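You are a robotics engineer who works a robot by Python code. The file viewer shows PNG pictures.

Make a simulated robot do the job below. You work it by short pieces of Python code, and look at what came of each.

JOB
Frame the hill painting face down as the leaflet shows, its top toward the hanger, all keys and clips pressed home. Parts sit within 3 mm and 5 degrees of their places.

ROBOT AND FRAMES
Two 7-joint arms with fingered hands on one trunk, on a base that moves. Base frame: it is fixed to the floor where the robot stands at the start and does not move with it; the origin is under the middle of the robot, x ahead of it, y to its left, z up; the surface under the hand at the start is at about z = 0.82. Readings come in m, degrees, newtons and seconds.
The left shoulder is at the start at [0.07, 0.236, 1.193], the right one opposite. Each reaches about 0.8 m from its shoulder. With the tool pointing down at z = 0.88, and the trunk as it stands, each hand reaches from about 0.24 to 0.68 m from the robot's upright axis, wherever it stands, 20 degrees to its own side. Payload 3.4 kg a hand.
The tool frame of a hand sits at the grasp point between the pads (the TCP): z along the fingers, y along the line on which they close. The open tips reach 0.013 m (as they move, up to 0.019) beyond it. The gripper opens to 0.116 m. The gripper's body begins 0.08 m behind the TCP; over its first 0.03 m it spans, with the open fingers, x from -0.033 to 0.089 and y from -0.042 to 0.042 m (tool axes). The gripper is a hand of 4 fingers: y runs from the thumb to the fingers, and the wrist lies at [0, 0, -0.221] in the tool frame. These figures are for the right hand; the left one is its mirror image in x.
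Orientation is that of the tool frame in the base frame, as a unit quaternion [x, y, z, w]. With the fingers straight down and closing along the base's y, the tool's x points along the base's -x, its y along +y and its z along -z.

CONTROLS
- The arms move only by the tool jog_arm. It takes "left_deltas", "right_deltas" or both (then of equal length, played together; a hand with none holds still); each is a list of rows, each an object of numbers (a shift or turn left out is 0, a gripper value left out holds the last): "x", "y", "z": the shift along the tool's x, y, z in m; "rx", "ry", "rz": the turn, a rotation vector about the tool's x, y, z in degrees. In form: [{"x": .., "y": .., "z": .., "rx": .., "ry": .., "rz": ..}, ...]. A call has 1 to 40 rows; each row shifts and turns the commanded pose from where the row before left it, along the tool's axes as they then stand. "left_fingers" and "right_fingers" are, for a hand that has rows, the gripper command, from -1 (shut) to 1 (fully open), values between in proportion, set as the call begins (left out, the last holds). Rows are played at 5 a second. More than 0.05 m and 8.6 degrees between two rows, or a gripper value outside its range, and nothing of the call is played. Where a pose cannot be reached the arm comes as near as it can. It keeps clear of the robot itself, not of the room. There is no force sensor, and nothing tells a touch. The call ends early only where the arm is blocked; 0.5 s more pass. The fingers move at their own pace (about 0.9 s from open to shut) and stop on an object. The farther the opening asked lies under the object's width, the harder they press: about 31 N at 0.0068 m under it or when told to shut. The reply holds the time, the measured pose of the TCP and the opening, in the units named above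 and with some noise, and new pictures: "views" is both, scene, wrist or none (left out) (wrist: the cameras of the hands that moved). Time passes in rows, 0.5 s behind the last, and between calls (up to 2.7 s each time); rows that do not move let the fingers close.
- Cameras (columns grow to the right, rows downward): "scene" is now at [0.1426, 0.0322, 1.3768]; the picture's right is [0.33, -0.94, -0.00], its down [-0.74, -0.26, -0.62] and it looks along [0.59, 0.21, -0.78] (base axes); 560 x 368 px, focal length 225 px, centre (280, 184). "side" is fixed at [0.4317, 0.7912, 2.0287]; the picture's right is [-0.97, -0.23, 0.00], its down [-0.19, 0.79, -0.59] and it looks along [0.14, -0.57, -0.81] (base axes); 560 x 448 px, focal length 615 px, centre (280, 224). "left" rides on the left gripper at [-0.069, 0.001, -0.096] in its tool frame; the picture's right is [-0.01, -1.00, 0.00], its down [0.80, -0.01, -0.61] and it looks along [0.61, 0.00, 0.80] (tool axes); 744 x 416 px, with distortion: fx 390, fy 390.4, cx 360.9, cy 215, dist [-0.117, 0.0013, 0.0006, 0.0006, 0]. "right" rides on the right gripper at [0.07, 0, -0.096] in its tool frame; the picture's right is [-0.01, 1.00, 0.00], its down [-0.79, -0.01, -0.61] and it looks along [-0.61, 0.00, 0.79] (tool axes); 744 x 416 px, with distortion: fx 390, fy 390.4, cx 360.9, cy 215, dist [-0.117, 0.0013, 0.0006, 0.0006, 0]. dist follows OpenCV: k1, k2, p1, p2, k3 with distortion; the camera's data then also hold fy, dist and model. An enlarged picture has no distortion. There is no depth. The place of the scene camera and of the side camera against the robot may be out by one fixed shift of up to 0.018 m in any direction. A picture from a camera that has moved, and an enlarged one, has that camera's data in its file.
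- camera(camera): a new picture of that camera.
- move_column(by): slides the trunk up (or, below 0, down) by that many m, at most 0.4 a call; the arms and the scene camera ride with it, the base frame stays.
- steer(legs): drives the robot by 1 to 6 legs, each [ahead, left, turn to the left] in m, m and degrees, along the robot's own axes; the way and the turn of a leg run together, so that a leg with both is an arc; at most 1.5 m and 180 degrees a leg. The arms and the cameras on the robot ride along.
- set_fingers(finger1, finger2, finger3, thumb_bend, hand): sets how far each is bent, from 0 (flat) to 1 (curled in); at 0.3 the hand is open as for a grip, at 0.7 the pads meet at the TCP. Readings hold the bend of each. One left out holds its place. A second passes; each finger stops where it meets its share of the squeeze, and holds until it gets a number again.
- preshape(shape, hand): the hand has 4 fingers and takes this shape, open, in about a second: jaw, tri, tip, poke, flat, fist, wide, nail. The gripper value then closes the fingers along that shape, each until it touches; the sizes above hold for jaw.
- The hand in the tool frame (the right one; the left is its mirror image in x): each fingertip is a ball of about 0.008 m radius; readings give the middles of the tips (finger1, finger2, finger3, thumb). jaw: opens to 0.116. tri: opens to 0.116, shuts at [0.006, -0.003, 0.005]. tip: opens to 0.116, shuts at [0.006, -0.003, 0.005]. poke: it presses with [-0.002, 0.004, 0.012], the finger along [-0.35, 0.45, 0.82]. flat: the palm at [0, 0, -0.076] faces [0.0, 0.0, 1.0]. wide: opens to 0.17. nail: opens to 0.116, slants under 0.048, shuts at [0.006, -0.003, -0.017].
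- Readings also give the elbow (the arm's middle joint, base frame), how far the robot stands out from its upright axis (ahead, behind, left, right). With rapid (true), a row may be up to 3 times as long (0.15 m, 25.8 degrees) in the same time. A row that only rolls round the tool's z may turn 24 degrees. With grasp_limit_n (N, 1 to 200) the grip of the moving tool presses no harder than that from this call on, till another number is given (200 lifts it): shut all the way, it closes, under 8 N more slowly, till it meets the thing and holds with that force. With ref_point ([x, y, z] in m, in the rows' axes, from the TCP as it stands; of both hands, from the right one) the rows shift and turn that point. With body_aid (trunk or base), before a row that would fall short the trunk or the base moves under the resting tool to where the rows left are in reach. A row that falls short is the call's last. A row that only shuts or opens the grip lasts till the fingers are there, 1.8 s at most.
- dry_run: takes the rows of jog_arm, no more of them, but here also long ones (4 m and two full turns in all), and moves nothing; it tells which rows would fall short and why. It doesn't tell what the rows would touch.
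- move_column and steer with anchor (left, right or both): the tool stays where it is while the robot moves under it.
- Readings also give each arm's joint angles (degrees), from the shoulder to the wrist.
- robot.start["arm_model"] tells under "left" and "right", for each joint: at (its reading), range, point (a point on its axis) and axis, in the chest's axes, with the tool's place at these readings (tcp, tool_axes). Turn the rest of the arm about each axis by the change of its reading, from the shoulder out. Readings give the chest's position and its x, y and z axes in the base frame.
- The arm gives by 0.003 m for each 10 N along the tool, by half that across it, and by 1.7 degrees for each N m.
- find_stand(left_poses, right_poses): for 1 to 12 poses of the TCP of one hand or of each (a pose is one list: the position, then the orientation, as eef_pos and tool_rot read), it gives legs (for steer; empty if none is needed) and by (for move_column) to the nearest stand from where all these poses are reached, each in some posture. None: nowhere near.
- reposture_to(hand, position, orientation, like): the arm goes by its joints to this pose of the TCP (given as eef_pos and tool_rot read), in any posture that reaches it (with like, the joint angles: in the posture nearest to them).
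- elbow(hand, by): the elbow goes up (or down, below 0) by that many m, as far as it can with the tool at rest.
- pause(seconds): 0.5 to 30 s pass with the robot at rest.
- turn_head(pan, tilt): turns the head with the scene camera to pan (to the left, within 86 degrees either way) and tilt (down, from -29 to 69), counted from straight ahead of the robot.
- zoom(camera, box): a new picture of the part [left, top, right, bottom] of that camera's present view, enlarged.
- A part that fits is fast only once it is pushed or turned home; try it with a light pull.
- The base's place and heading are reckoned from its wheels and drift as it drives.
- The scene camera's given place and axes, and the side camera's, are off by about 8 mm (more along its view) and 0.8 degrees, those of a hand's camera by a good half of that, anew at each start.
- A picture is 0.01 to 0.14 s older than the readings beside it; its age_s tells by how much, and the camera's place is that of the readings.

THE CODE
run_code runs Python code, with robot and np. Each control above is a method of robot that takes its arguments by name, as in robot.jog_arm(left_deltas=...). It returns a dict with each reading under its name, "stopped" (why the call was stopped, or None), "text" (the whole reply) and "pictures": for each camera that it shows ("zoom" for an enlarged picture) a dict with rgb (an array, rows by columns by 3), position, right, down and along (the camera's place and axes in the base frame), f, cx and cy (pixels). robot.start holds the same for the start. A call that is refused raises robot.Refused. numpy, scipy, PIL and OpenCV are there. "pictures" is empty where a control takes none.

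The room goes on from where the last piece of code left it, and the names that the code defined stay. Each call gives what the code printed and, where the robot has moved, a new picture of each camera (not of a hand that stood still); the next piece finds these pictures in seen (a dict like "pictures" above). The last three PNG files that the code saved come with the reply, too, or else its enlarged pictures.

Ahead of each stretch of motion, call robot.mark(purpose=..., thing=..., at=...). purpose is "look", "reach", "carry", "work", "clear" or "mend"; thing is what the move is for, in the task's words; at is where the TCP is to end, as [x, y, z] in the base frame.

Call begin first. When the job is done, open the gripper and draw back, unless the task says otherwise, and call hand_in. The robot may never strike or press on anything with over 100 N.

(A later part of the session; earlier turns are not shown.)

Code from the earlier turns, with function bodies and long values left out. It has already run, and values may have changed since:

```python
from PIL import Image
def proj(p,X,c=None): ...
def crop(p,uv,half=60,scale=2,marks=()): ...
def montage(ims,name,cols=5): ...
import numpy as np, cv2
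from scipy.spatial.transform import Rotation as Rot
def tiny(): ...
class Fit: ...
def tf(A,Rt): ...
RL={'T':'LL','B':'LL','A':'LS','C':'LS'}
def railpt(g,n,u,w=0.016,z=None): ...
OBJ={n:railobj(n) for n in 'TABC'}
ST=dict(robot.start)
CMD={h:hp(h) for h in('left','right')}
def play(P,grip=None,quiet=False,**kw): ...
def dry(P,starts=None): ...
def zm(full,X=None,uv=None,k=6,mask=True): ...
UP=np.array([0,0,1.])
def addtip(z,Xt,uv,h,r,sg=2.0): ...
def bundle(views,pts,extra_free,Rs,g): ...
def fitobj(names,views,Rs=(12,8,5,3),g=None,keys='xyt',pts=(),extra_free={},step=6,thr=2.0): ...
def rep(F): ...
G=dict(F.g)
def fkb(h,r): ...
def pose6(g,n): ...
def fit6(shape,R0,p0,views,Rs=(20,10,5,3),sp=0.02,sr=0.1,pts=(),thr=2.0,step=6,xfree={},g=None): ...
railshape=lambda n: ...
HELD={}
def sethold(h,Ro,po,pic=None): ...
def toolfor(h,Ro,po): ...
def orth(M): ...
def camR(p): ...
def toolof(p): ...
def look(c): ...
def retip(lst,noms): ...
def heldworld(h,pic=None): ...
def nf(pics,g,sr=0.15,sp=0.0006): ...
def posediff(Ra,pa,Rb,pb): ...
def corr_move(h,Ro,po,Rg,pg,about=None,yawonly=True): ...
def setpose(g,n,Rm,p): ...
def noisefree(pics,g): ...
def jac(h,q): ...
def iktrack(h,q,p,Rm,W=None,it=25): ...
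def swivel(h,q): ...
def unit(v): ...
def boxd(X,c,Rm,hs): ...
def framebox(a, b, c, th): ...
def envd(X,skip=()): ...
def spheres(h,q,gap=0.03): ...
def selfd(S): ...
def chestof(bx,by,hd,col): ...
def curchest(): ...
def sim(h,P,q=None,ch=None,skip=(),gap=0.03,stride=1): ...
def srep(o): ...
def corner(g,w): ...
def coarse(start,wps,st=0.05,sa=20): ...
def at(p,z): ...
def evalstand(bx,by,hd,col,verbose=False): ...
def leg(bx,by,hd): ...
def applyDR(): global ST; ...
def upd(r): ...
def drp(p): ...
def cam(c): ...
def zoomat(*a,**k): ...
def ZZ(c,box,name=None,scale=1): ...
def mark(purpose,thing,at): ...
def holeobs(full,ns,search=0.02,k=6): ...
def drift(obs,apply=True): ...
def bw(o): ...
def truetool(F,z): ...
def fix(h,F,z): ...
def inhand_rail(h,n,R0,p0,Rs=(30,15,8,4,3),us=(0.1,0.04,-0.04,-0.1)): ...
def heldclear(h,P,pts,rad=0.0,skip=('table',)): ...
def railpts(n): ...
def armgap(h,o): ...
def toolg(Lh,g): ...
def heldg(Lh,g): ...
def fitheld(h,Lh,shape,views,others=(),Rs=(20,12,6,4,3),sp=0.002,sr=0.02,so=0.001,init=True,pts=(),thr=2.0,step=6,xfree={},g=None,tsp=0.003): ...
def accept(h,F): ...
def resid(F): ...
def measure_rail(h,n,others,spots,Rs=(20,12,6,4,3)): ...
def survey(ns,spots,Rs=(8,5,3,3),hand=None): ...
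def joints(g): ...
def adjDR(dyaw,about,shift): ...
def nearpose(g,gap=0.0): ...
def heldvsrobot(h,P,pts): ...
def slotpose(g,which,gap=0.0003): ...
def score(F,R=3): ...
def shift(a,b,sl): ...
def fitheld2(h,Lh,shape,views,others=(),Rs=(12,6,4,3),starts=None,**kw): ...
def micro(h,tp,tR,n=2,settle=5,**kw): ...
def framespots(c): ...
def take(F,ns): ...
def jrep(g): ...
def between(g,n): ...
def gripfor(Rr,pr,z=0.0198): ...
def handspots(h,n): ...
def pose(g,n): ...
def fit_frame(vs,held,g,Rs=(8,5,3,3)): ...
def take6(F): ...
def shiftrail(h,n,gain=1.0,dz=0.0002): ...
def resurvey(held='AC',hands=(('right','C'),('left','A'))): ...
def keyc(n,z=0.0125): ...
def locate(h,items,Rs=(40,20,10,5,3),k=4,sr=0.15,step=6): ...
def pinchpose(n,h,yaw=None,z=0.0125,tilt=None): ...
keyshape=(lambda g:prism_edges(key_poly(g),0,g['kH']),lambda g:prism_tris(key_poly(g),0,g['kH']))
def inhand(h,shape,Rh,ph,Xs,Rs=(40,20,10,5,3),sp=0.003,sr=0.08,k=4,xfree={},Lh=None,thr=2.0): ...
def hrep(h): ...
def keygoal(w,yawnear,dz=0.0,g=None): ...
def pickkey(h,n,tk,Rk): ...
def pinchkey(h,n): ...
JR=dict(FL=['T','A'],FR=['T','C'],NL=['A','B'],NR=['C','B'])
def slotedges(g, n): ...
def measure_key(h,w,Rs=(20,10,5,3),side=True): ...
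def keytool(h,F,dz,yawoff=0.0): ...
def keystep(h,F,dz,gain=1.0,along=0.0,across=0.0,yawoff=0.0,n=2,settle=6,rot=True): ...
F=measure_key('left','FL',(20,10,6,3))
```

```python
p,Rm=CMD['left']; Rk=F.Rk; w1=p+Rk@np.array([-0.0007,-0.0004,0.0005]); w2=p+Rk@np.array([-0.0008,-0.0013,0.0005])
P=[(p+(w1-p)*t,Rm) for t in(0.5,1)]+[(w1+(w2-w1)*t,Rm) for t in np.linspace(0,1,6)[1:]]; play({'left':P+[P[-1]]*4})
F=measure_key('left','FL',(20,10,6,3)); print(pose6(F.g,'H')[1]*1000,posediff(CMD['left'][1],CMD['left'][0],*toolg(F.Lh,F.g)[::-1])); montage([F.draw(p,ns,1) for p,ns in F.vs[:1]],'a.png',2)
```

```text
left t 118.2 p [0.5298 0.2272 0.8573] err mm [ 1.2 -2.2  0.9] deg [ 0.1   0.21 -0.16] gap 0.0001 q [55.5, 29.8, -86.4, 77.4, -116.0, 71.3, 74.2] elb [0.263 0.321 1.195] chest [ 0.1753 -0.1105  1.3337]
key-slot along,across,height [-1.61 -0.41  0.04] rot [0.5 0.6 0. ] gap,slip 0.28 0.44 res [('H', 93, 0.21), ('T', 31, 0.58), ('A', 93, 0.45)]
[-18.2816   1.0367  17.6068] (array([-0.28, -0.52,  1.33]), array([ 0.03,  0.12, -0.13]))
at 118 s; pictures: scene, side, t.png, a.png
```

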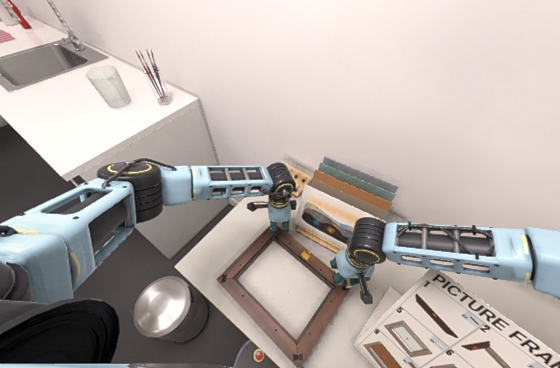

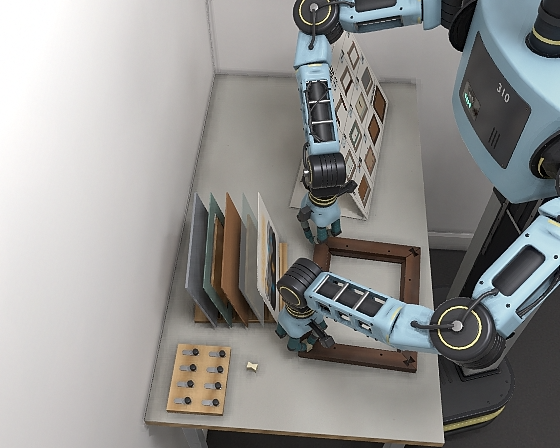

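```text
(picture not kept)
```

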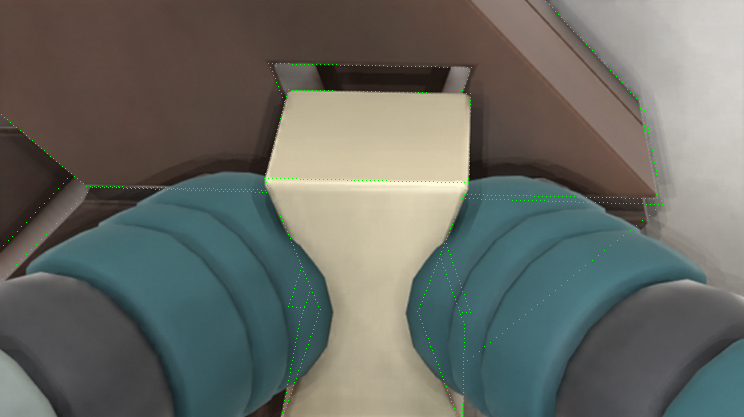

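```python
p,Rm=CMD['left']; micro('left',p+F.Rk@np.array([0.0008,0.0002,0.0024]),Rm,1,5)
def survey_side(ns='TACB',extra=True):
    D=look('side'); vs=[(zm(D,X),list('TACB')) for _,X in framespots('side')]+[(zm(D,railpt(G,n,0)),list('TACB')) for n in 'TB']
    S=look('scene'); vs+=[(zm(S,X),list('TACB')) for X in(corner(G,'NL')+[0.02,-0.03,0],corner(G,'FL')+[-0.04,-0.04,0],railpt(G,'B',0.08),railpt(G,'C',-0.02))]
    g=dict(G); F=fitobj(list(ns),[v for v in vs if v[0]['cam']=='side'],(8,5),g=g); g=F.g
    xf=nf([v[0] for v in vs],g,0.3,0.004); F=Fit(g,xf,OBJ,[v for v in vs if v[0]['cam']!='side']); F.run((20,10,5))
    F=fitobj(list(ns),vs,(5,3,3),g=F.g,extra_free=xf,step=4); F.vs=vs; jrep(F.g); print('moved',[round((F.g[n+a]-G[n+a])*(1000 if a!='t' else 57.3),2) for n in ns for a in 'xyt']); take(F,ns); return F
Fs=survey_side(); F=measure_key('left','FL',(20,10,6,3)); accept('left',F); montage([F.draw(p,ns,1) for p,ns in F.vs[:1]]+[Fs.draw(*Fs.vs[7],1.13)],'a.png',2)
```

```text
step [-0.74  0.36  2.4 ] 0.0
{'FL': (1.5, -0.58), 'FR': (0.72, -0.76), 'NL': (0.52, -1.25), 'NR': (1.74, -1.24)}
moved [-0.06, 0.04, -0.01, 0.21, 0.02, -0.02, 0.19, 0.05, -0.0, 0.01, 0.05, -0.01]
key-slot along,across,height [-0.39 -1.18  1.57] rot [1.2 0.4 0.4] gap,slip 1.62 -0.6 res [('H', 96, 0.27), ('T', 18, 0.51), ('A', 92, 0.56)]
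true-cmd [ 0.21 -0.4   0.52] [0.51 0.01 0.11] true-reading [-1.13  1.49  0.41] [ 0.41 -0.2   0.27]
at 120 s; pictures: scene, side, t.png, a.png
```

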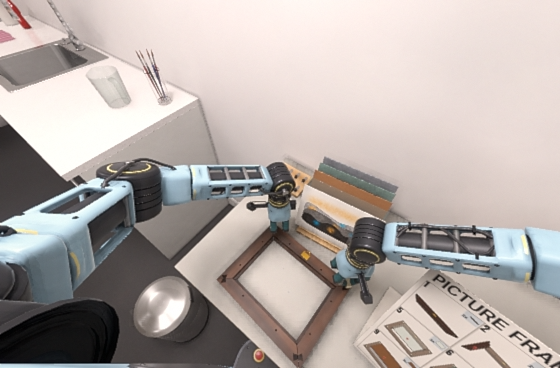

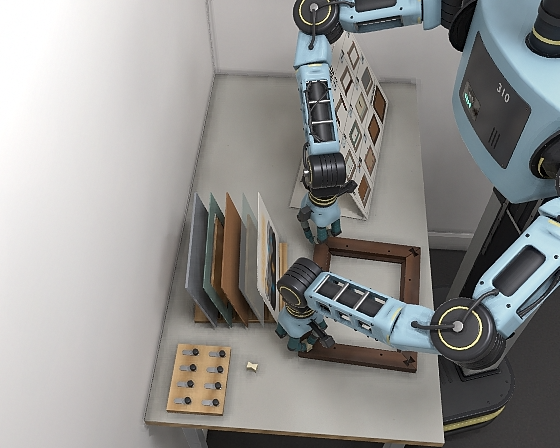

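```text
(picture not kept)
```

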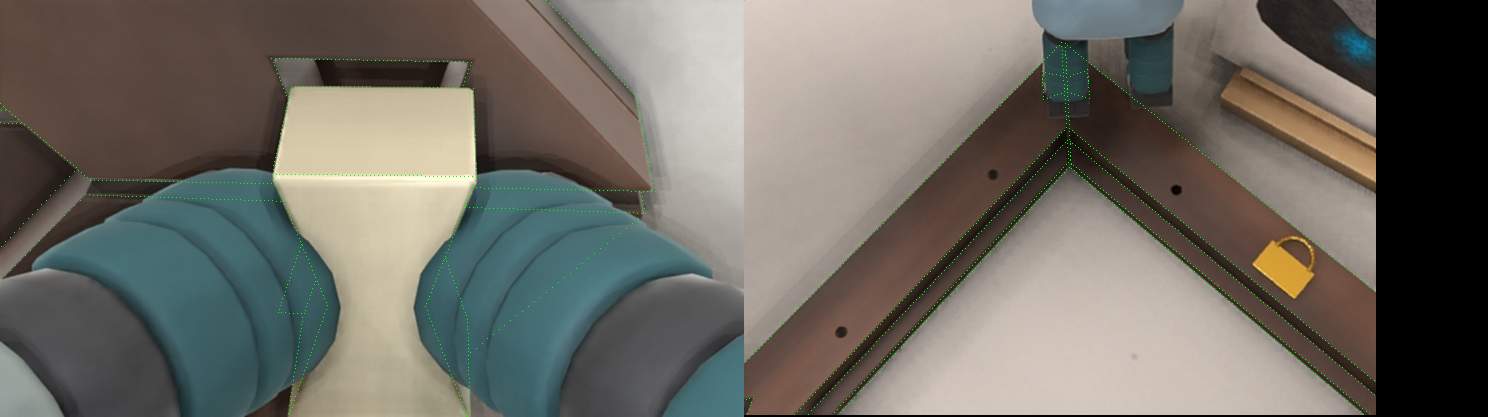

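```python
ENDS=dict(FL=(('T',1),('A',-1)),FR=(('T',-1),('C',1)),NL=(('A',1),('B',-1)),NR=(('C',-1),('B',1)))
def halfslots(g,w):
    out=[]
    for n,s_ in ENDS[w]:
        Rr,pr=pose(g,n); d=g['s']/2**.5; c=tf(np.array([s_*(g[RL[n]]/2-d),d,g['H']]),(Rr,pr)); ax=-Rr@np.array([s_,1,0])/2**.5; out.append((n,c,ax))
    return out
def keyends(F,w,h,quiet=False):
    Ro,po=heldg(F.Lh,F.g); sn=1 if (F.Lh['position']-po)@Ro[:,0]>0 else -1; res={}
    for nm,s_ in(('near',sn),('far',-sn)):
        e=po+Ro[:,0]*s_*G['kc']; n,c,ax=max(halfslots(F.g,w),key=lambda x:x[2]@Ro[:,0]*s_); ac=np.cross(UP,ax)*(1 if nm=='near' else -1)
        res[nm]=dict(n=n,u=(G['c']-(e-c)@ax)*1000,v=(e-c)@ac*1000,z=(e-c)[2]*1000,ax=ax,ac=ac,e=e)
    res['pitch']=np.degrees(np.arcsin(-(Ro[:,0]*sn)[2])); a=res['near']['ax']; res['yaw']=np.degrees(np.arctan2(np.cross(a,Ro[:,0]*sn)[2],a@(Ro[:,0]*sn))); res['roll']=np.degrees(np.arcsin((Ro[:,1]*sn)[2]))
    if not quiet: print('  ',{k:(res[k]['n'],*[round(float(res[k][a]),2) for a in 'uvz']) for k in('near','far')},'pitch,yaw,roll',np.round([res['pitch'],res['yaw'],res['roll']],1))
    F.E=res; return res
def endstep(h,F,u,v,z,pitch=None,gain=1.0,n=1,settle=5,yaw=None,roll=None):
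    E=F.E; N=E['near']; d=(-(u-N['u'])*gain*N['ax']+(v-N['v'])*gain*N['ac']+(z-N['z'])*UP)/1000; rv=np.zeros(3)
    if pitch is not None: rv+=N['ac']*np.radians(pitch-E['pitch'])
    if yaw is not None: rv+=UP*np.radians(yaw-E['yaw'])
    if roll is not None: rv+=N['ax']*np.radians(roll-E['roll'])
    dR=Rot.from_rotvec(rv).as_matrix(); p,Rm=CMD[h]; micro(h,N['e']+d+dR@(p-N['e']),dR@Rm,n,settle)
def mk(h,w,Rs=(16,8,5,3),acc=True):
    F=measure_key(h,w,Rs); keyends(F,w,h)
    if acc: accept(h,F)
    return F
keyends(F,'FL','left'); endstep('left',F,0.6,0,1.6,pitch=9,n=4,roll=0); F=mk('left','FL'); F.draw(*F.vs[0],1).save('a.png')
```

```text
{'near': ('A', 1.51, -0.87, 1.5), 'far': ('T', 0.73, -1.61, 1.64)} pitch,yaw,roll [ 0.4 -0.   1.2]
step [-3.79  1.48  4.17] 8.68
key-slot along,across,height [ 1.62 -0.63  4.1 ] rot [0.7 8.9 0.1] gap,slip 1.6 -0.69 res [('H', 113, 0.27), ('T', 9, 1.42), ('A', 76, 0.33)]
   {'near': ('A', -0.4, -0.32, 2.56), 'far': ('T', 2.85, -1.06, 5.65)} pitch,yaw,roll [ 8.9 -0.2  0.8]
true-cmd [-0.39  0.93  0.88] [-0.36  0.24 -0.19] true-reading [-0.79  1.73  0.76] [0.05 0.05 0.06]
at 121 s; pictures: scene, left, side, t.png, a.png
```

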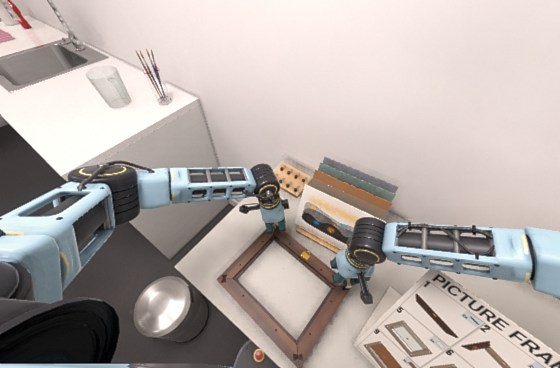

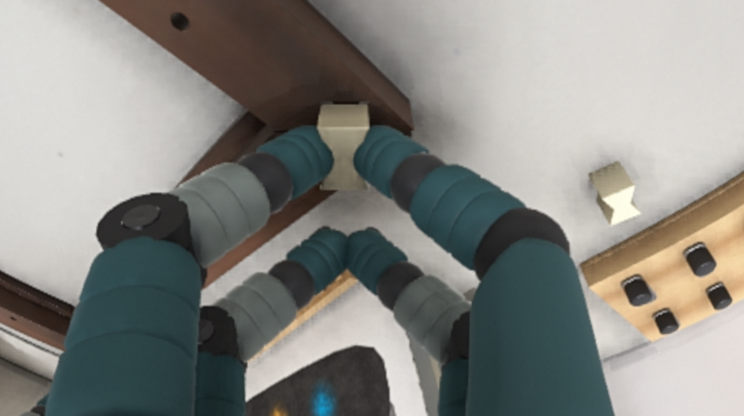

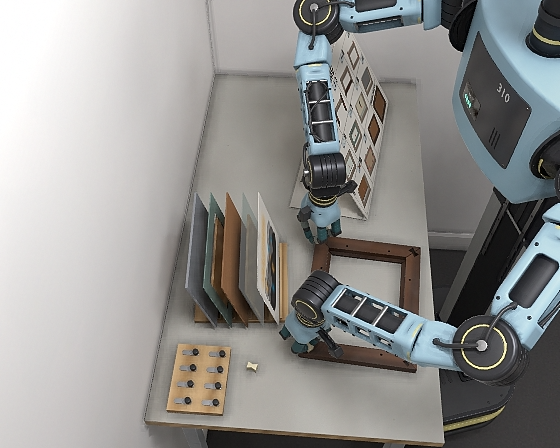

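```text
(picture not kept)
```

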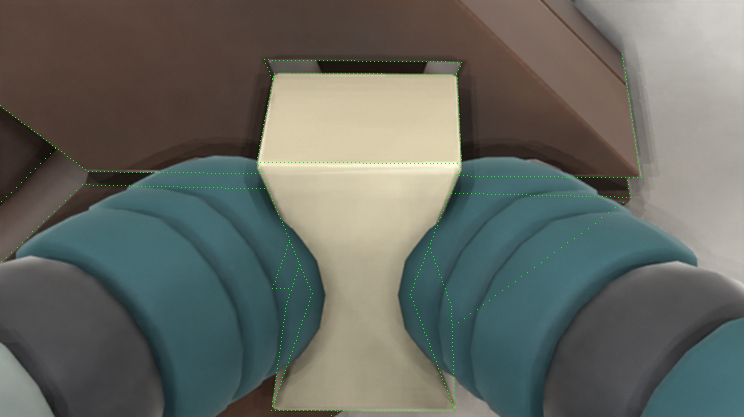

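```python
endstep('left',F,0.6,0,1.3,gain=0.9); F=mk('left','FL')
for it in range(2):
    N=F.E['near']
    if abs(N['v'])<0.3 and 0.25<N['u']<1.0: break
    endstep('left',F,0.6,0,max(min(N['z'],1.5),1.0),gain=0.7); F=mk('left','FL')
```

```text
step [ 0.51 -0.8  -1.26] 0.0
key-slot along,across,height [ 0.28 -0.76  2.65] rot [0.8 8.9 0.2] gap,slip 1.54 -0.68 res [('H', 96, 0.26), ('T', 13, 0.41), ('A', 82, 0.41)]
   {'near': ('A', 0.91, -0.44, 1.1), 'far': ('T', 1.48, -1.2, 4.2)} pitch,yaw,roll [ 8.9 -0.2  0.8]
true-cmd [ 0.47  0.1  -0.07] [ 0.09 -0.03  0.02] true-reading [-0.32  0.82  0.63] [0.14 0.01 0.07]
step [-0.37 -0.1   0.  ] 0.0
key-slot along,across,height [1.26 0.18 2.88] rot [0.9 9.  0.2] gap,slip 1.57 -0.66 res [('H', 97, 0.28), ('T', 9, 0.96), ('A', 77, 0.47)]
   {'near': ('A', -0.05, 0.48, 1.32), 'far': ('T', 2.46, -0.24, 4.44)} pitch,yaw,roll [ 9.  -0.2  0.9]
true-cmd [-0.98  0.03  0.25] [-0.09  0.03 -0.02] true-reading [-1.37  0.75  0.28] [0.05 0.05 0.05]
step [ 0.57 -0.03  0.  ] 0.0
key-slot along,across,height [0.06 0.14 2.2 ] rot [0.7 8.9 0.2] gap,slip 1.49 -0.68 res [('H', 95, 0.22), ('T', 11, 0.6), ('A', 85, 0.32)]
   {'near': ('A', 1.11, 0.47, 0.65), 'far': ('T', 1.22, -0.3, 3.74)} pitch,yaw,roll [ 8.9 -0.1  0.7]
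true-cmd [ 0.32 -0.7  -0.69] [-0.01  0.04 -0.06] true-reading [0.2  2.02 0.09] [ 0.05  0.09 -0.01]
at 125 s; pictures: scene, side, t.png
```

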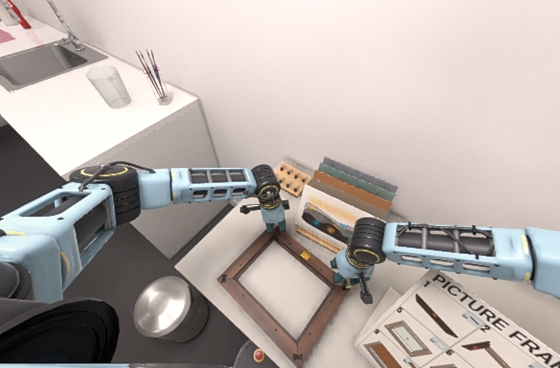

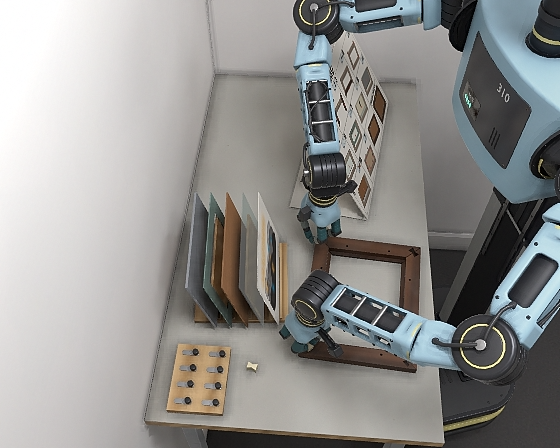

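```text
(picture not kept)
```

```python
def column(dz,**kw):
    z0=ST['chest position'][2]; q0={h:np.array(ST[h+'_joint angles']) for h in CMD}; upd(robot.move_column(by=dz,**kw))
    for h in CMD: CMD[h]=(CMD[h][0]+[0,0,dz],CMD[h][1])
    print('column',dz,'chest moved',round((ST['chest position'][2]-z0)*1000,1),'dq',{h:(np.array(ST[h+'_joint angles'])-q0[h]).round(1).tolist() for h in CMD},'t',ST['time_s'])
column(-0.002); F=mk('left','FL',acc=False); print(posediff(CMD['left'][1],CMD['left'][0],*toolg(F.Lh,F.g)[::-1])); F.draw(*F.vs[0],1).save('a.png')
```

```text
column -0.002 chest moved 0.0 dq {'left': [-0.1, -0.2, -0.1, -0.3, -0.1, -0.2, -0.1], 'right': [-0.2, -0.1, -0.1, -0.2, -0.1, 0.1, 0.0]} t 126.0
key-slot along,across,height [0.07 0.01 0.59] rot [0.7 9.1 0.2] gap,slip 1.63 -0.67 res [('H', 104, 0.31), ('T', 7, 0.71), ('A', 79, 0.39)]
   {'near': ('A', 1.17, 0.33, -0.99), 'far': ('T', 1.32, -0.43, 2.18)} pitch,yaw,roll [ 9.1 -0.1  0.7]
(array([0.4 , 0.05, 0.18]), array([-0.03, -0.  ,  0.06]))
at 126 s; pictures: scene, side, t.png, a.png
```

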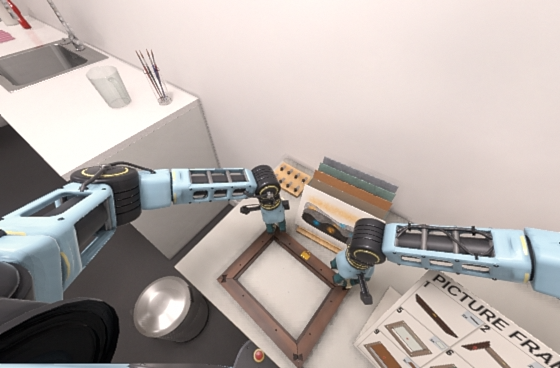

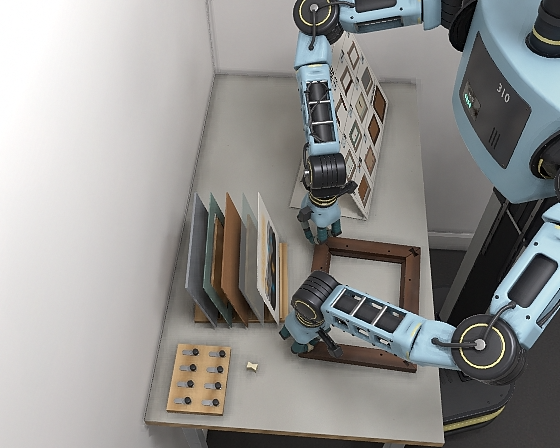

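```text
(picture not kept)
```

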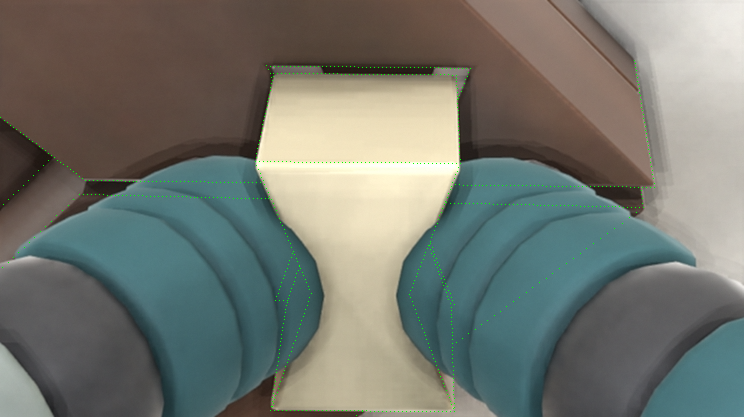

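```python
accept('left',F); N=F.E['near']; p,Rm=CMD['left']
micro('left',p+(-0.5*N['ax']+0.35*N['ac']-0.3*UP)/1000,Rm,1,5); F=mk('left','FL'); take(F,'TA'); F.draw(*F.vs[0],1).save('a.png')
```

```text
true-cmd [0.4  0.05 0.18] [-0.03 -0.    0.06] true-reading [-0.88 -0.24  1.67] [0.02 0.08 0.05]
step [ 0.16 -0.59 -0.3 ] 0.0
key-slot along,across,height [-0.09 -0.05 -0.28] rot [0.6 8.9 0.1] gap,slip 1.59 -0.67 res [('H', 101, 0.28), ('T', 5, 0.2), ('A', 76, 0.35)]
   {'near': ('A', 1.31, 0.25, -1.83), 'far': ('T', 1.13, -0.47, 1.28)} pitch,yaw,roll [ 8.9 -0.3  0.6]
true-cmd [-0.13  0.53 -0.47] [ 0.08  0.02 -0.03] true-reading [-0.25  0.11  0.1 ] [0.1  0.11 0.02]
at 127 s; pictures: scene, side, t.png, a.png
```

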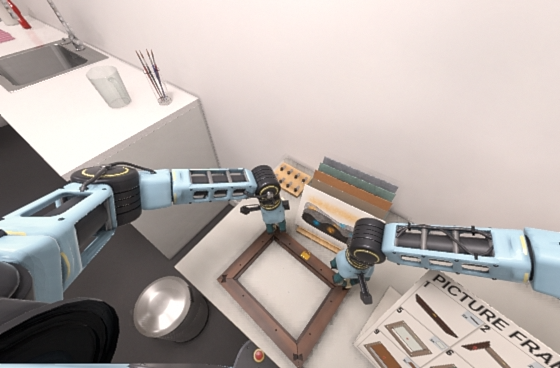

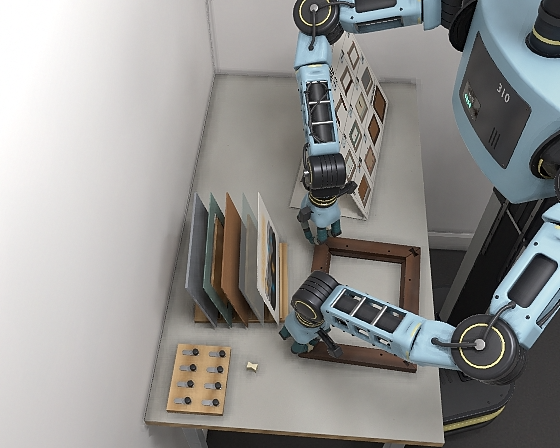

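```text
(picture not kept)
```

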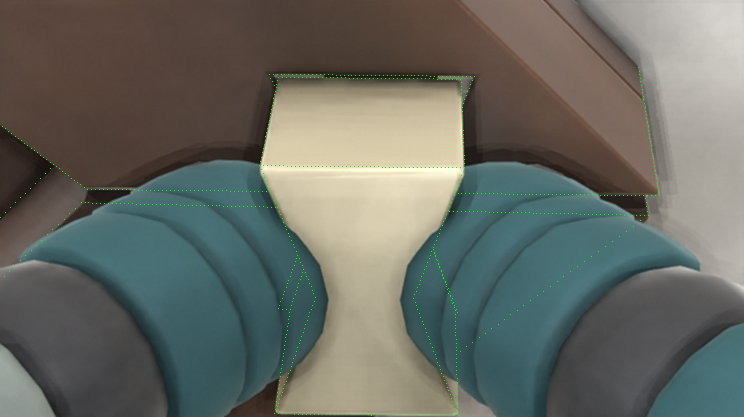

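```python
N=F.E['near']; p,Rm=CMD['left']
micro('left',p+(-0.6*N['ax']+0.45*N['ac']-0.6*UP)/1000,Rm,2,5); F=mk('left','FL'); take(F,'TA'); F.draw(*F.vs[0],1).save('a.png')
```

```text
step [ 0.17 -0.73 -0.6 ] 0.0
key-slot along,across,height [-0.96 -0.22 -1.04] rot [0.4 8.6 0.1] gap,slip 1.58 -0.4 res [('H', 99, 0.31), ('T', 9, 0.44), ('A', 81, 0.3)]
   {'near': ('A', 2.16, -0.05, -2.54), 'far': ('T', 0.24, -0.52, 0.46)} pitch,yaw,roll [ 8.6 -0.2  0.4]
true-cmd [ 0.57  0.15 -0.07] [-0.02 -0.08  0.09] true-reading [-0.22  2.22  1.22] [0.08 0.03 0.11]
at 129 s; pictures: scene, side, t.png, a.png
```

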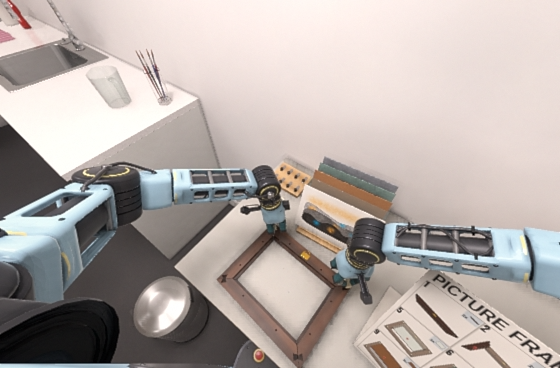

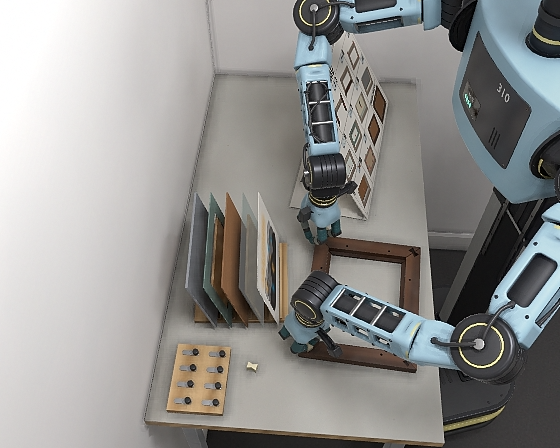

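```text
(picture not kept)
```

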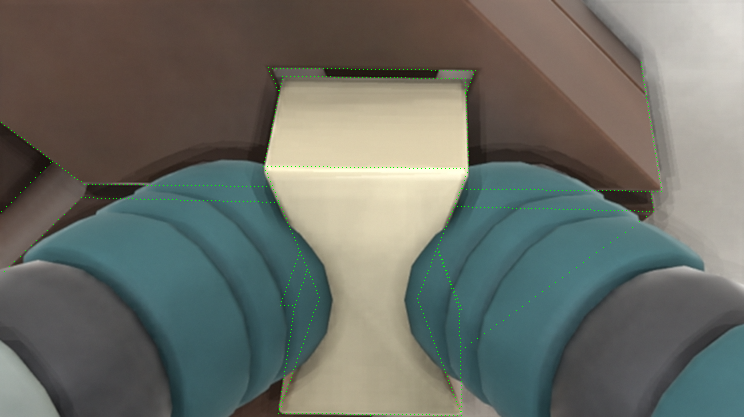

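```python
N=F.E['near']; p,Rm=CMD['left']
micro('left',p+(0.4*N['ax']+0.2*N['ac']-2.0*UP)/1000,Rm,2,4); F=mk('left','FL'); take(F,'TA')
def untilt(h,F,dz,n=4):
    Ro,po=heldg(F.Lh,F.g); rv=-F.Rk@np.radians([F.r[0],F.r[1],0]); dR=Rot.from_rotvec(rv).as_matrix(); p,Rm=CMD[h]; c=po+[0,0,0.002]
    micro(h,c+dR@(p-c)+[0,0,(dz-F.d[2])/1000],dR@Rm,n,4)
if F.E['far']['z']<-0.5:
    untilt('left',F,-4.0); F=mk('left','FL'); take(F,'TA')
F.draw(*F.vs[0],1).save('a.png')
```

```text
step [-0.44  0.1  -2.  ] 0.0
key-slot along,across,height [-0.44  0.19 -2.15] rot [ 0.1  9.8 -0.1] gap,slip 0.9 -0.23 res [('H', 99, 0.33), ('T', 3, 1.67), ('A', 73, 0.13)]
   {'near': ('A', 1.34, 0.26, -3.86), 'far': ('T', 0.45, 0.05, -0.44)} pitch,yaw,roll [ 9.8 -0.3  0.1]
true-cmd [-0.68 -0.52  0.64] [-0.12 -0.05  0.02] true-reading [ 1.58 -0.28  0.46] [-0.06 -0.01  0.24]
at 130 s; pictures: scene, side, t.png, a.png
```

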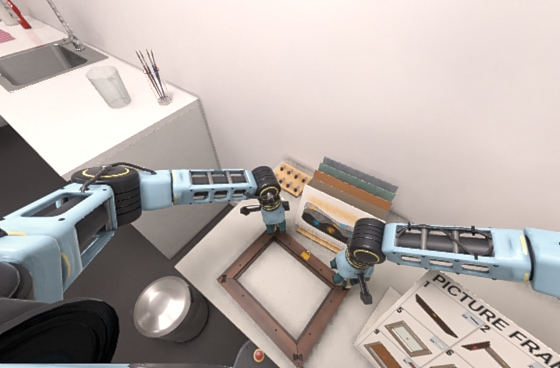

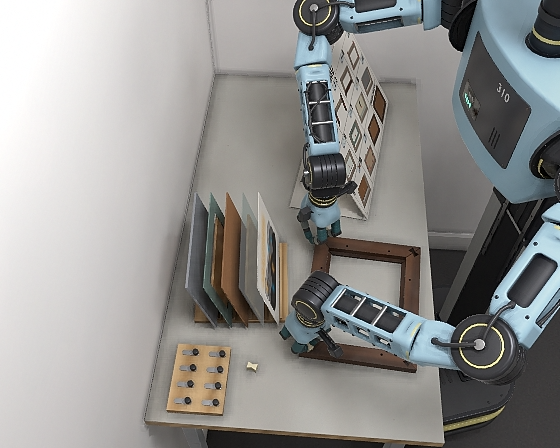

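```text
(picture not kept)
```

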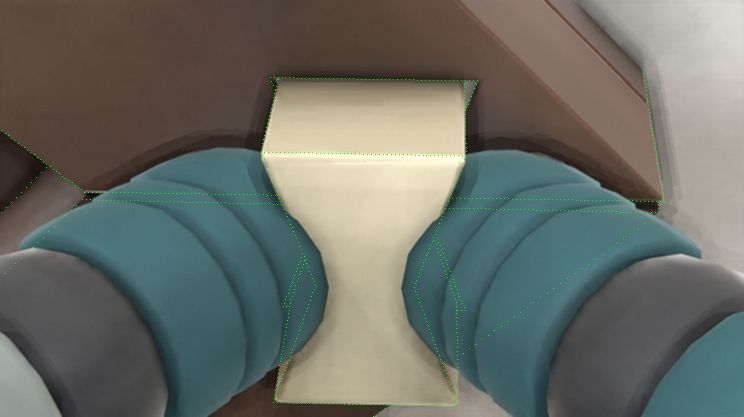

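```python
Fs=survey_side(); F=mk('left','FL',(8,5,3)); 
c=corner(G,'FL'); ims=[]
for cn in('side','scene','right'):
    fu=look(cn); u,v=proj(fu,c)[0]
    z=zm(fu,c); ims.append(crop(z,proj(z,c)[0],70,3.2))
montage(ims,'a.png',3)
```

```text
{'FL': (0.37, 0.0), 'FR': (0.86, -0.56), 'NL': (0.16, -0.99), 'NR': (1.77, -1.26)}
moved [-0.1, 0.42, 0.07, -0.01, 0.04, -0.1, 0.01, -0.0, -0.04, 0.02, 0.11, -0.01]
key-slot along,across,height [-0.79  0.36 -2.21] rot [-0.1  9.9 -0.1] gap,slip 0.37 0.17 res [('H', 99, 0.41), ('T', 25, 0.38), ('A', 73, 0.21)]
   {'near': ('A', 1.42, 0.24, -3.93), 'far': ('T', -0.16, 0.44, -0.49)} pitch,yaw,roll [ 9.9 -0.2 -0.1]
true-cmd [-0.19 -0.2   0.01] [ 0.02 -0.01 -0.07] true-reading [ 1.39 -0.48  0.47] [-0.04 -0.03  0.17]
at 130 s; pictures: t.png, a.png
```

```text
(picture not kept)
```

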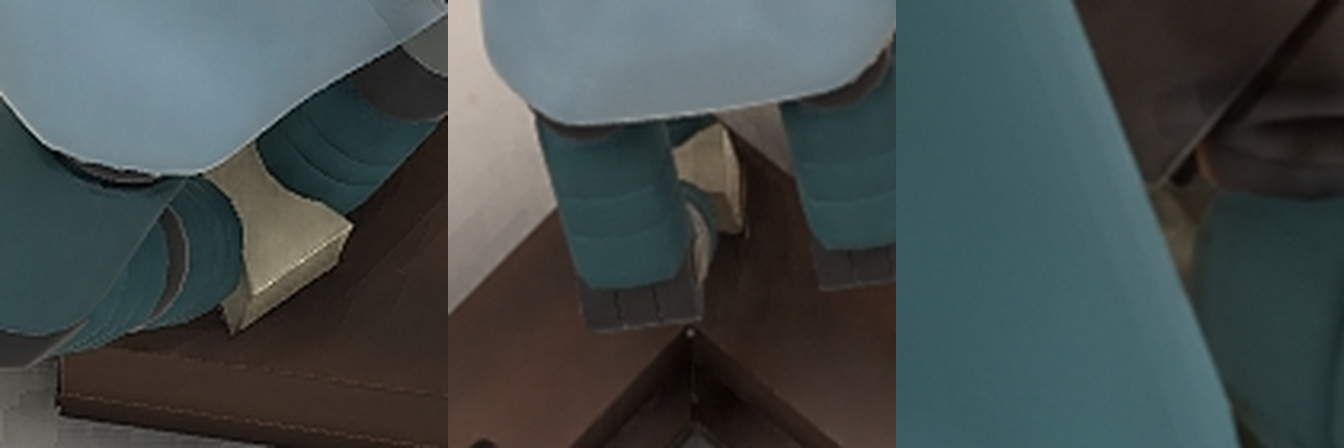

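```python
take(F,'TA'); N=F.E['near']; p,Rm=CMD['left']
w1=p+(0.0*N['ax']+1.3*UP)/1000; w2=w1+(1.0*N['ax']-0.2*N['ac'])/1000
play({'left':[(w1,Rm),(w2,Rm)]+[(w2,Rm)]*5},quiet=True); F=mk('left','FL'); take(F,'TA')
```

```text
key-slot along,across,height [-0.3   0.33 -0.57] rot [ 0.5 10.3  0.1] gap,slip 0.83 -0.01 res [('H', 76, 0.53), ('T', 3, 0.5), ('A', 75, 0.19)]
   {'near': ('A', 1.17, 0.33, -2.36), 'far': ('T', 0.57, 0.28, 1.22)} pitch,yaw,roll [10.3 -0.1  0.5]
true-cmd [ 0.23 -0.09  0.29] [0.04 0.07 0.  ] true-reading [-0.02  0.43  0.86] [0.01 0.04 0.07]
at 132 s; pictures: scene, side, t.png
```

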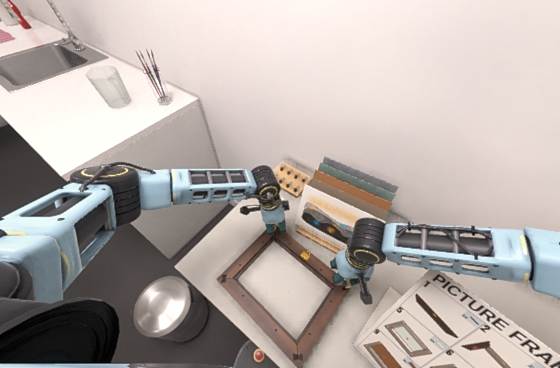

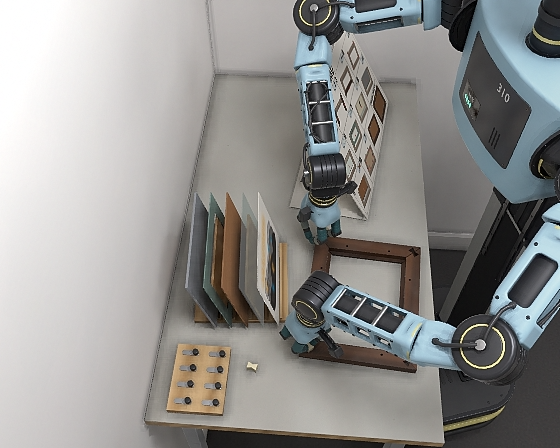

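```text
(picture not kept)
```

```python
N=F.E['near']; p,Rm=CMD['left']
micro('left',p+(0.6*N['ax']-0.2*N['ac']-3.2*UP)/1000,Rm,3,4); F=mk('left','FL'); take(F,'TA')
if F.E['far']['z']<-1.0:
    untilt('left',F,-4.2); F=mk('left','FL',(30,16,8,5,3)); take(F,'TA')
F.draw(*F.vs[0],1).save('a.png')
```

```text
step [-0.33  0.54 -3.2 ] 0.0
key-slot along,across,height [-0.02  0.22 -1.36] rot [ 0.3 12.7  0.1] gap,slip 1.45 0.01 res [('H', 104, 0.32), ('T', 2, 2.47), ('A', 69, 0.14)]
   {'near': ('A', 1.29, 0.2, -3.56), 'far': ('T', 1.25, 0.17, 0.84)} pitch,yaw,roll [12.7 -0.1  0.3]
true-cmd [-0.21 -0.    1.34] [ 0.14  0.08 -0.02] true-reading [-1.46  1.56  1.09] [0.14 0.12 0.01]
at 133 s; pictures: scene, side, t.png, a.png
```

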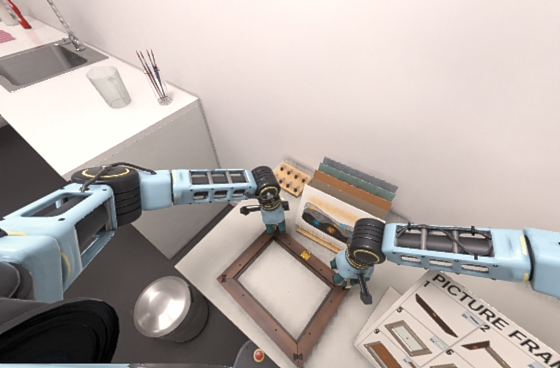

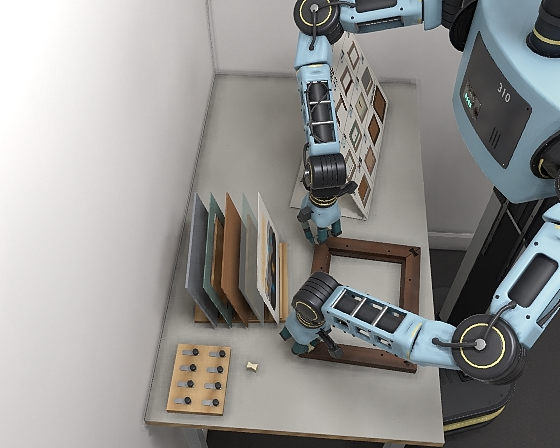

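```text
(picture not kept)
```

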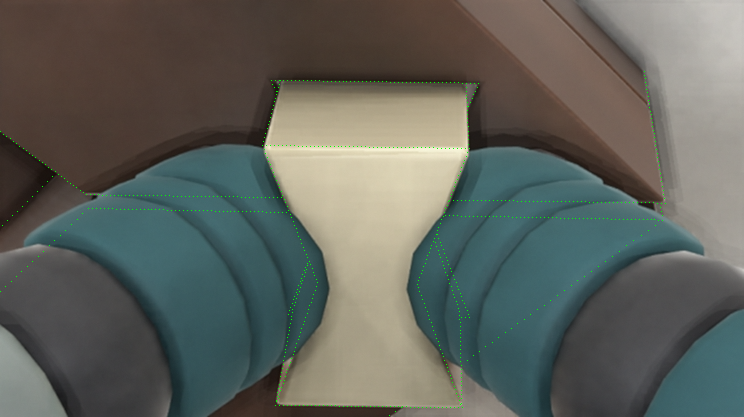

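```python
setpose(G,'T',*pose(Fs.g,'T')); Fs=survey_side()
def measure_key(h,w,Rs=(20,10,5,3),side=True,so=0.00015):
    Lh=look(h); c=joints(G)[w]['c'] if w in joints(G) else corner(G,w); ns=JR[w]; Ro,po=heldworld(h,Lh)
    vs=[(zm(Lh,(c+po)/2+[0,0,0.002],k=4),['H']+ns),(zm(Lh,c,k=1.6),['H']+ns)]
    D=look('side'); S=look('scene'); vs+=[(zm(D,c),['H']+ns),(zm(S,c),['H']+ns)]
    for n in ns:
        for u in(-0.06,0.06): vs.append((zm(D,railpt(G,n,u)),[n]))
    F=fitheld2(h,Lh,keyshape,vs,ns,Rs,sp=[0.0004,0.001,0.0006],sr=0.03,so=0.0005); F.vs=vs
    Ro,po=heldg(Lh,F.g); J=joints(F.g)[w]; Rk,pk=keygoal(w,np.degrees(np.arctan2(Ro[1,0],Ro[0,0])),0,F.g)
    d=Rk.T@(po-pk)*1000; r=np.degrees(Rot.from_matrix(Rk.T@Ro).as_rotvec()); F.d=d; F.r=r; F.Rk=Rk; F.pk=pk
    print('key-slot along,across,height',d.round(2),'rot',r.round(1),'gap,slip',J['gap'],J['slip'],'res',[(x[0],x[1],x[2],x[3]) for x in resid(F) if x[1]=='H']); return F
F=mk('left','FL',(10,6,4,3)); hrep('left'); montage([F.draw(p,ns,0.8) for p,ns in F.vs[:4]],'a.png',2)
```

```text
{'FL': (1.64, -0.14), 'FR': (0.77, -0.68), 'NL': (0.2, -0.14), 'NR': (1.75, -1.27)}
moved [np.float64(0.04), np.float64(-0.07), np.float64(-0.01), 0.1, 0.05, -0.01, 0.0, 0.03, 0.02, -0.07, -0.03, 0.04]
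key-slot along,across,height [ 0.17  0.11 -1.25] rot [ 0.1 12.8  0.2] gap,slip 1.77 -0.09 res [('le', 'H', 103, 0.33), ('le', 'H', 34, 0.23), ('si', 'H', 12, 0.39), ('sc', 'H', 12, 0.21)]
   {'near': ('A', 1.26, 0.16, -3.47), 'far': ('T', 1.6, -0.0, 0.97)} pitch,yaw,roll [12.8 -0.   0.1]
true-cmd [0.02 0.11 0.03] [-0.   -0.07  0.08] true-reading [-1.43  1.67  1.12] [0.14 0.05 0.09]
held p [-17.78   0.76  16.46] rot [-0.03  4.7   0.18]
at 133 s; pictures: t.png, a.png
```

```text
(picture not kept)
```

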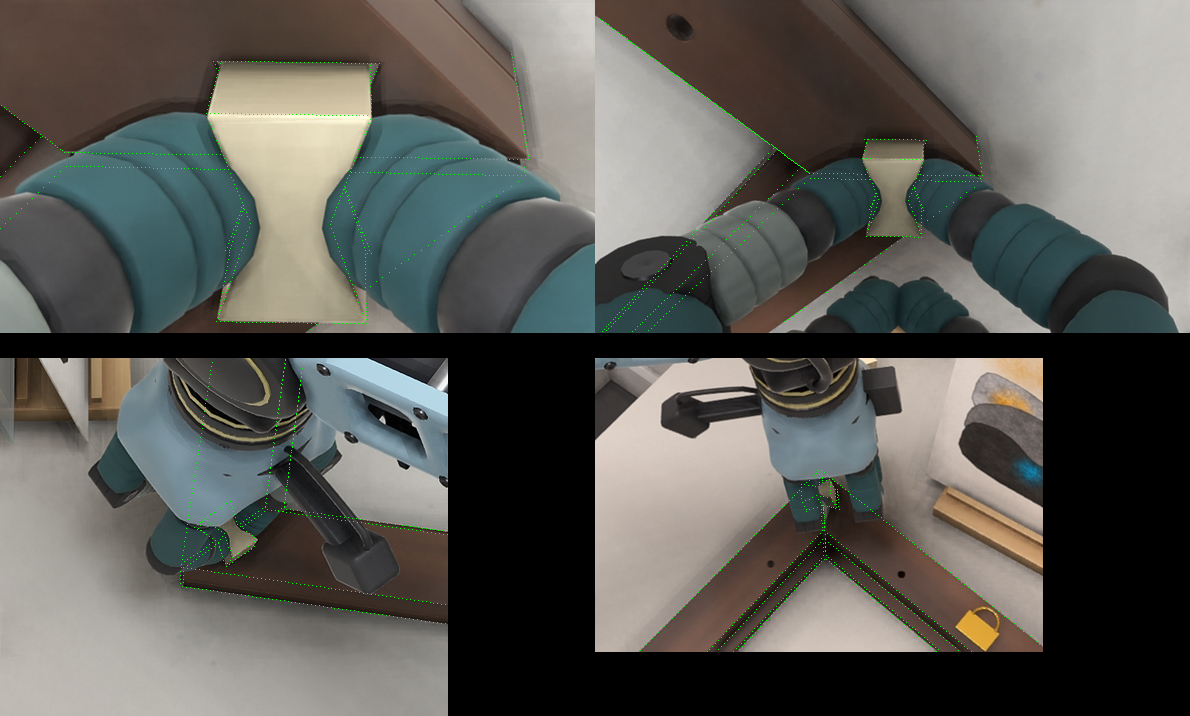

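```python
take(F,'TA'); N=F.E['near']; p,Rm=CMD['left']
w1=p+(1.7*UP)/1000; w2=w1+(-0.7*N['ax'])/1000
play({'left':[(w1,Rm),(w2,Rm)]+[(w2,Rm)]*5},quiet=True); F=mk('left','FL',(12,8,5,3)); take(F,'TA'); hrep('left')
```

```text
key-slot along,across,height [-0.02  0.03 -1.34] rot [ 0.5 11.4  0.2] gap,slip 1.74 -0.01 res [('le', 'H', 102, 0.32), ('le', 'H', 35, 0.21), ('si', 'H', 12, 0.65), ('sc', 'H', 10, 0.45)]
   {'near': ('A', 1.38, 0.05, -3.32), 'far': ('T', 1.35, -0.04, 0.64)} pitch,yaw,roll [11.4  0.   0.5]
true-cmd [-0.14  0.48 -1.33] [-0.07  0.04 -0.  ] true-reading [-1.44  1.59  1.09] [0.18 0.06 0.13]
held p [-17.99   0.94  16.89] rot [-0.36  3.3   0.19]
at 135 s; pictures: scene, side, t.png
```

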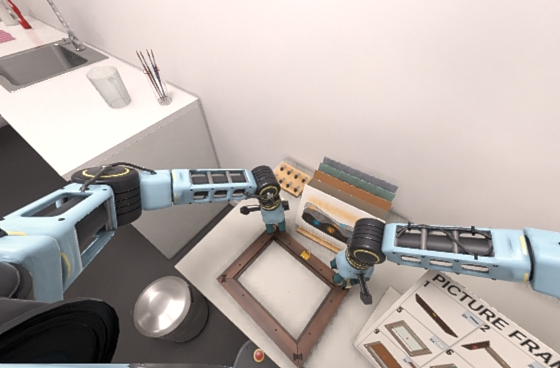

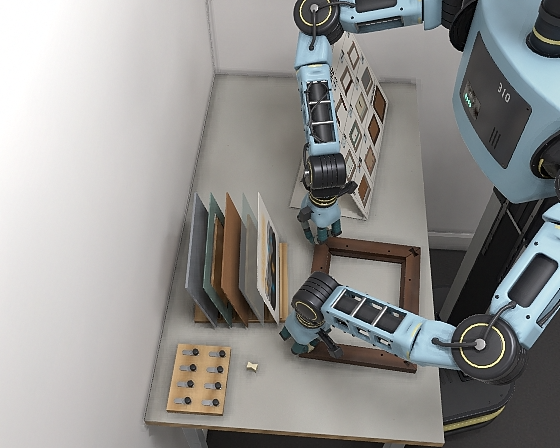

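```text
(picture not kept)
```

```python
N=F.E['near']; p,Rm=CMD['left']
micro('left',p+(-0.6*N['ax']+0.4*UP)/1000,Rm,1,5); F=mk('left','FL',(12,8,5,3)); take(F,'TA'); hrep('left')
```

```text
step [ 0.46 -0.39  0.4 ] 0.0
key-slot along,across,height [-0.51 -0.1  -1.22] rot [0.4 9.5 0.2] gap,slip 2.13 -0.02 res [('le', 'H', 131, 0.27), ('le', 'H', 43, 0.18), ('si', 'H', 12, 0.9), ('sc', 'H', 14, 0.39)]
   {'near': ('A', 2.02, -0.09, -2.88), 'far': ('T', 0.99, -0.19, 0.43)} pitch,yaw,roll [ 9.5 -0.   0.4]
true-cmd [ 0.34 -0.11  0.3 ] [-0.01 -0.05 -0.04] true-reading [-0.34  1.8   0.19] [0.2  0.13 0.2 ]
held p [-18.26   0.86  17.43] rot [-0.29  1.35  0.17]
at 136 s; pictures: scene, side, t.png
```

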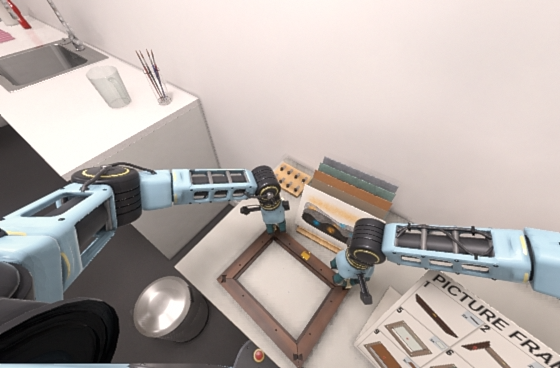

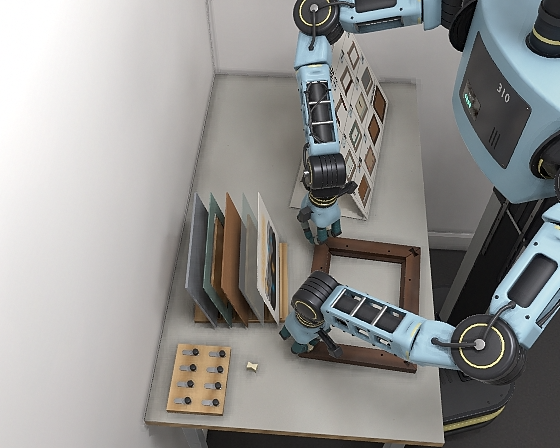

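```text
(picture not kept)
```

```python
N=F.E['near']; p,Rm=CMD['left']
micro('left',p+(-0.3*N['ax']+0.1*N['ac']-2.0*UP)/1000,Rm,1,5); F=mk('left','FL',(12,8,5,3),acc=False); take(F,'TA'); HELD['left']=pose6(F.g,'H'); hrep('left'); print(posediff(CMD['left'][1],CMD['left'][0],*toolg(F.Lh,F.g)[::-1]))
```

```text
step [ 0.17 -0.27 -2.  ] 0.0
key-slot along,across,height [-0.71 -0.13 -2.29] rot [0.1 9.7 0.2] gap,slip 1.9 -0.07 res [('le', 'H', 100, 0.36), ('le', 'H', 33, 0.15), ('si', 'H', 13, 0.67), ('sc', 'H', 12, 0.66)]
   {'near': ('A', 2.1, -0.09, -3.97), 'far': ('T', 0.68, -0.23, -0.62)} pitch,yaw,roll [9.7 0.  0.2]
held p [-18.3    0.86  17.23] rot [-0.16  1.59  0.18]
(array([ 0.06, -0.04,  0.71]), array([ 0.14, -0.  ,  0.02]))
at 137 s; pictures: scene, side, t.png
```

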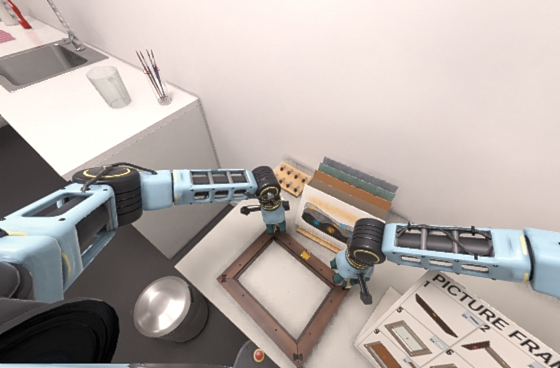

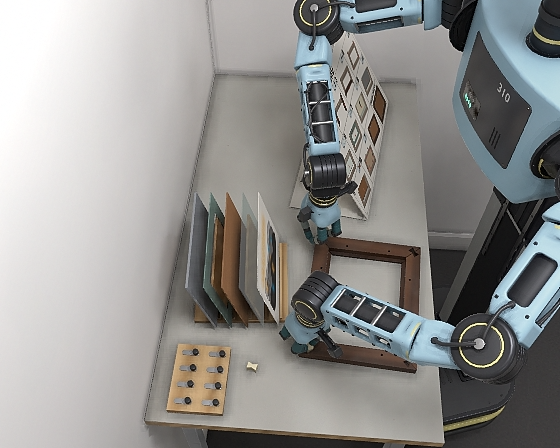

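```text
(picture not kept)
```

```python
t,Rt=toolg(F.Lh,F.g); CMD['left']=(t-[0,0,0.0006],Rt)
untilt('left',F,-2.6,n=5); F=mk('left','FL',(30,16,8,5,3),acc=False); take(F,'TA'); HELD['left']=pose6(F.g,'H'); hrep('left'); print(posediff(CMD['left'][1],CMD['left'][0],*toolg(F.Lh,F.g)[::-1]))
montage([F.draw(p,ns,0.8) for p,ns in F.vs[:1]+F.vs[2:3]],'a.png',2)
```

```text
step [ 1.99 -1.73 -3.18] 9.67
key-slot along,across,height [-0.16 -0.03 -2.99] rot [ 0.1  1.7 -0.1] gap,slip 1.66 -0.04 res [('le', 'H', 91, 0.34), ('le', 'H', 40, 0.16), ('si', 'H', 20, 0.12)]
   {'near': ('A', 1.29, -0.06, -3.27), 'far': ('T', 0.97, -0.06, -2.7)} pitch,yaw,roll [ 1.7 -0.3  0.1]
held p [-18.02   0.81  17.32] rot [-0.09  2.5   0.46]
(array([-0.57,  0.33,  0.52]), array([-0.59, -0.47, -0.08]))
at 139 s; pictures: scene, left, side, t.png, a.png
```

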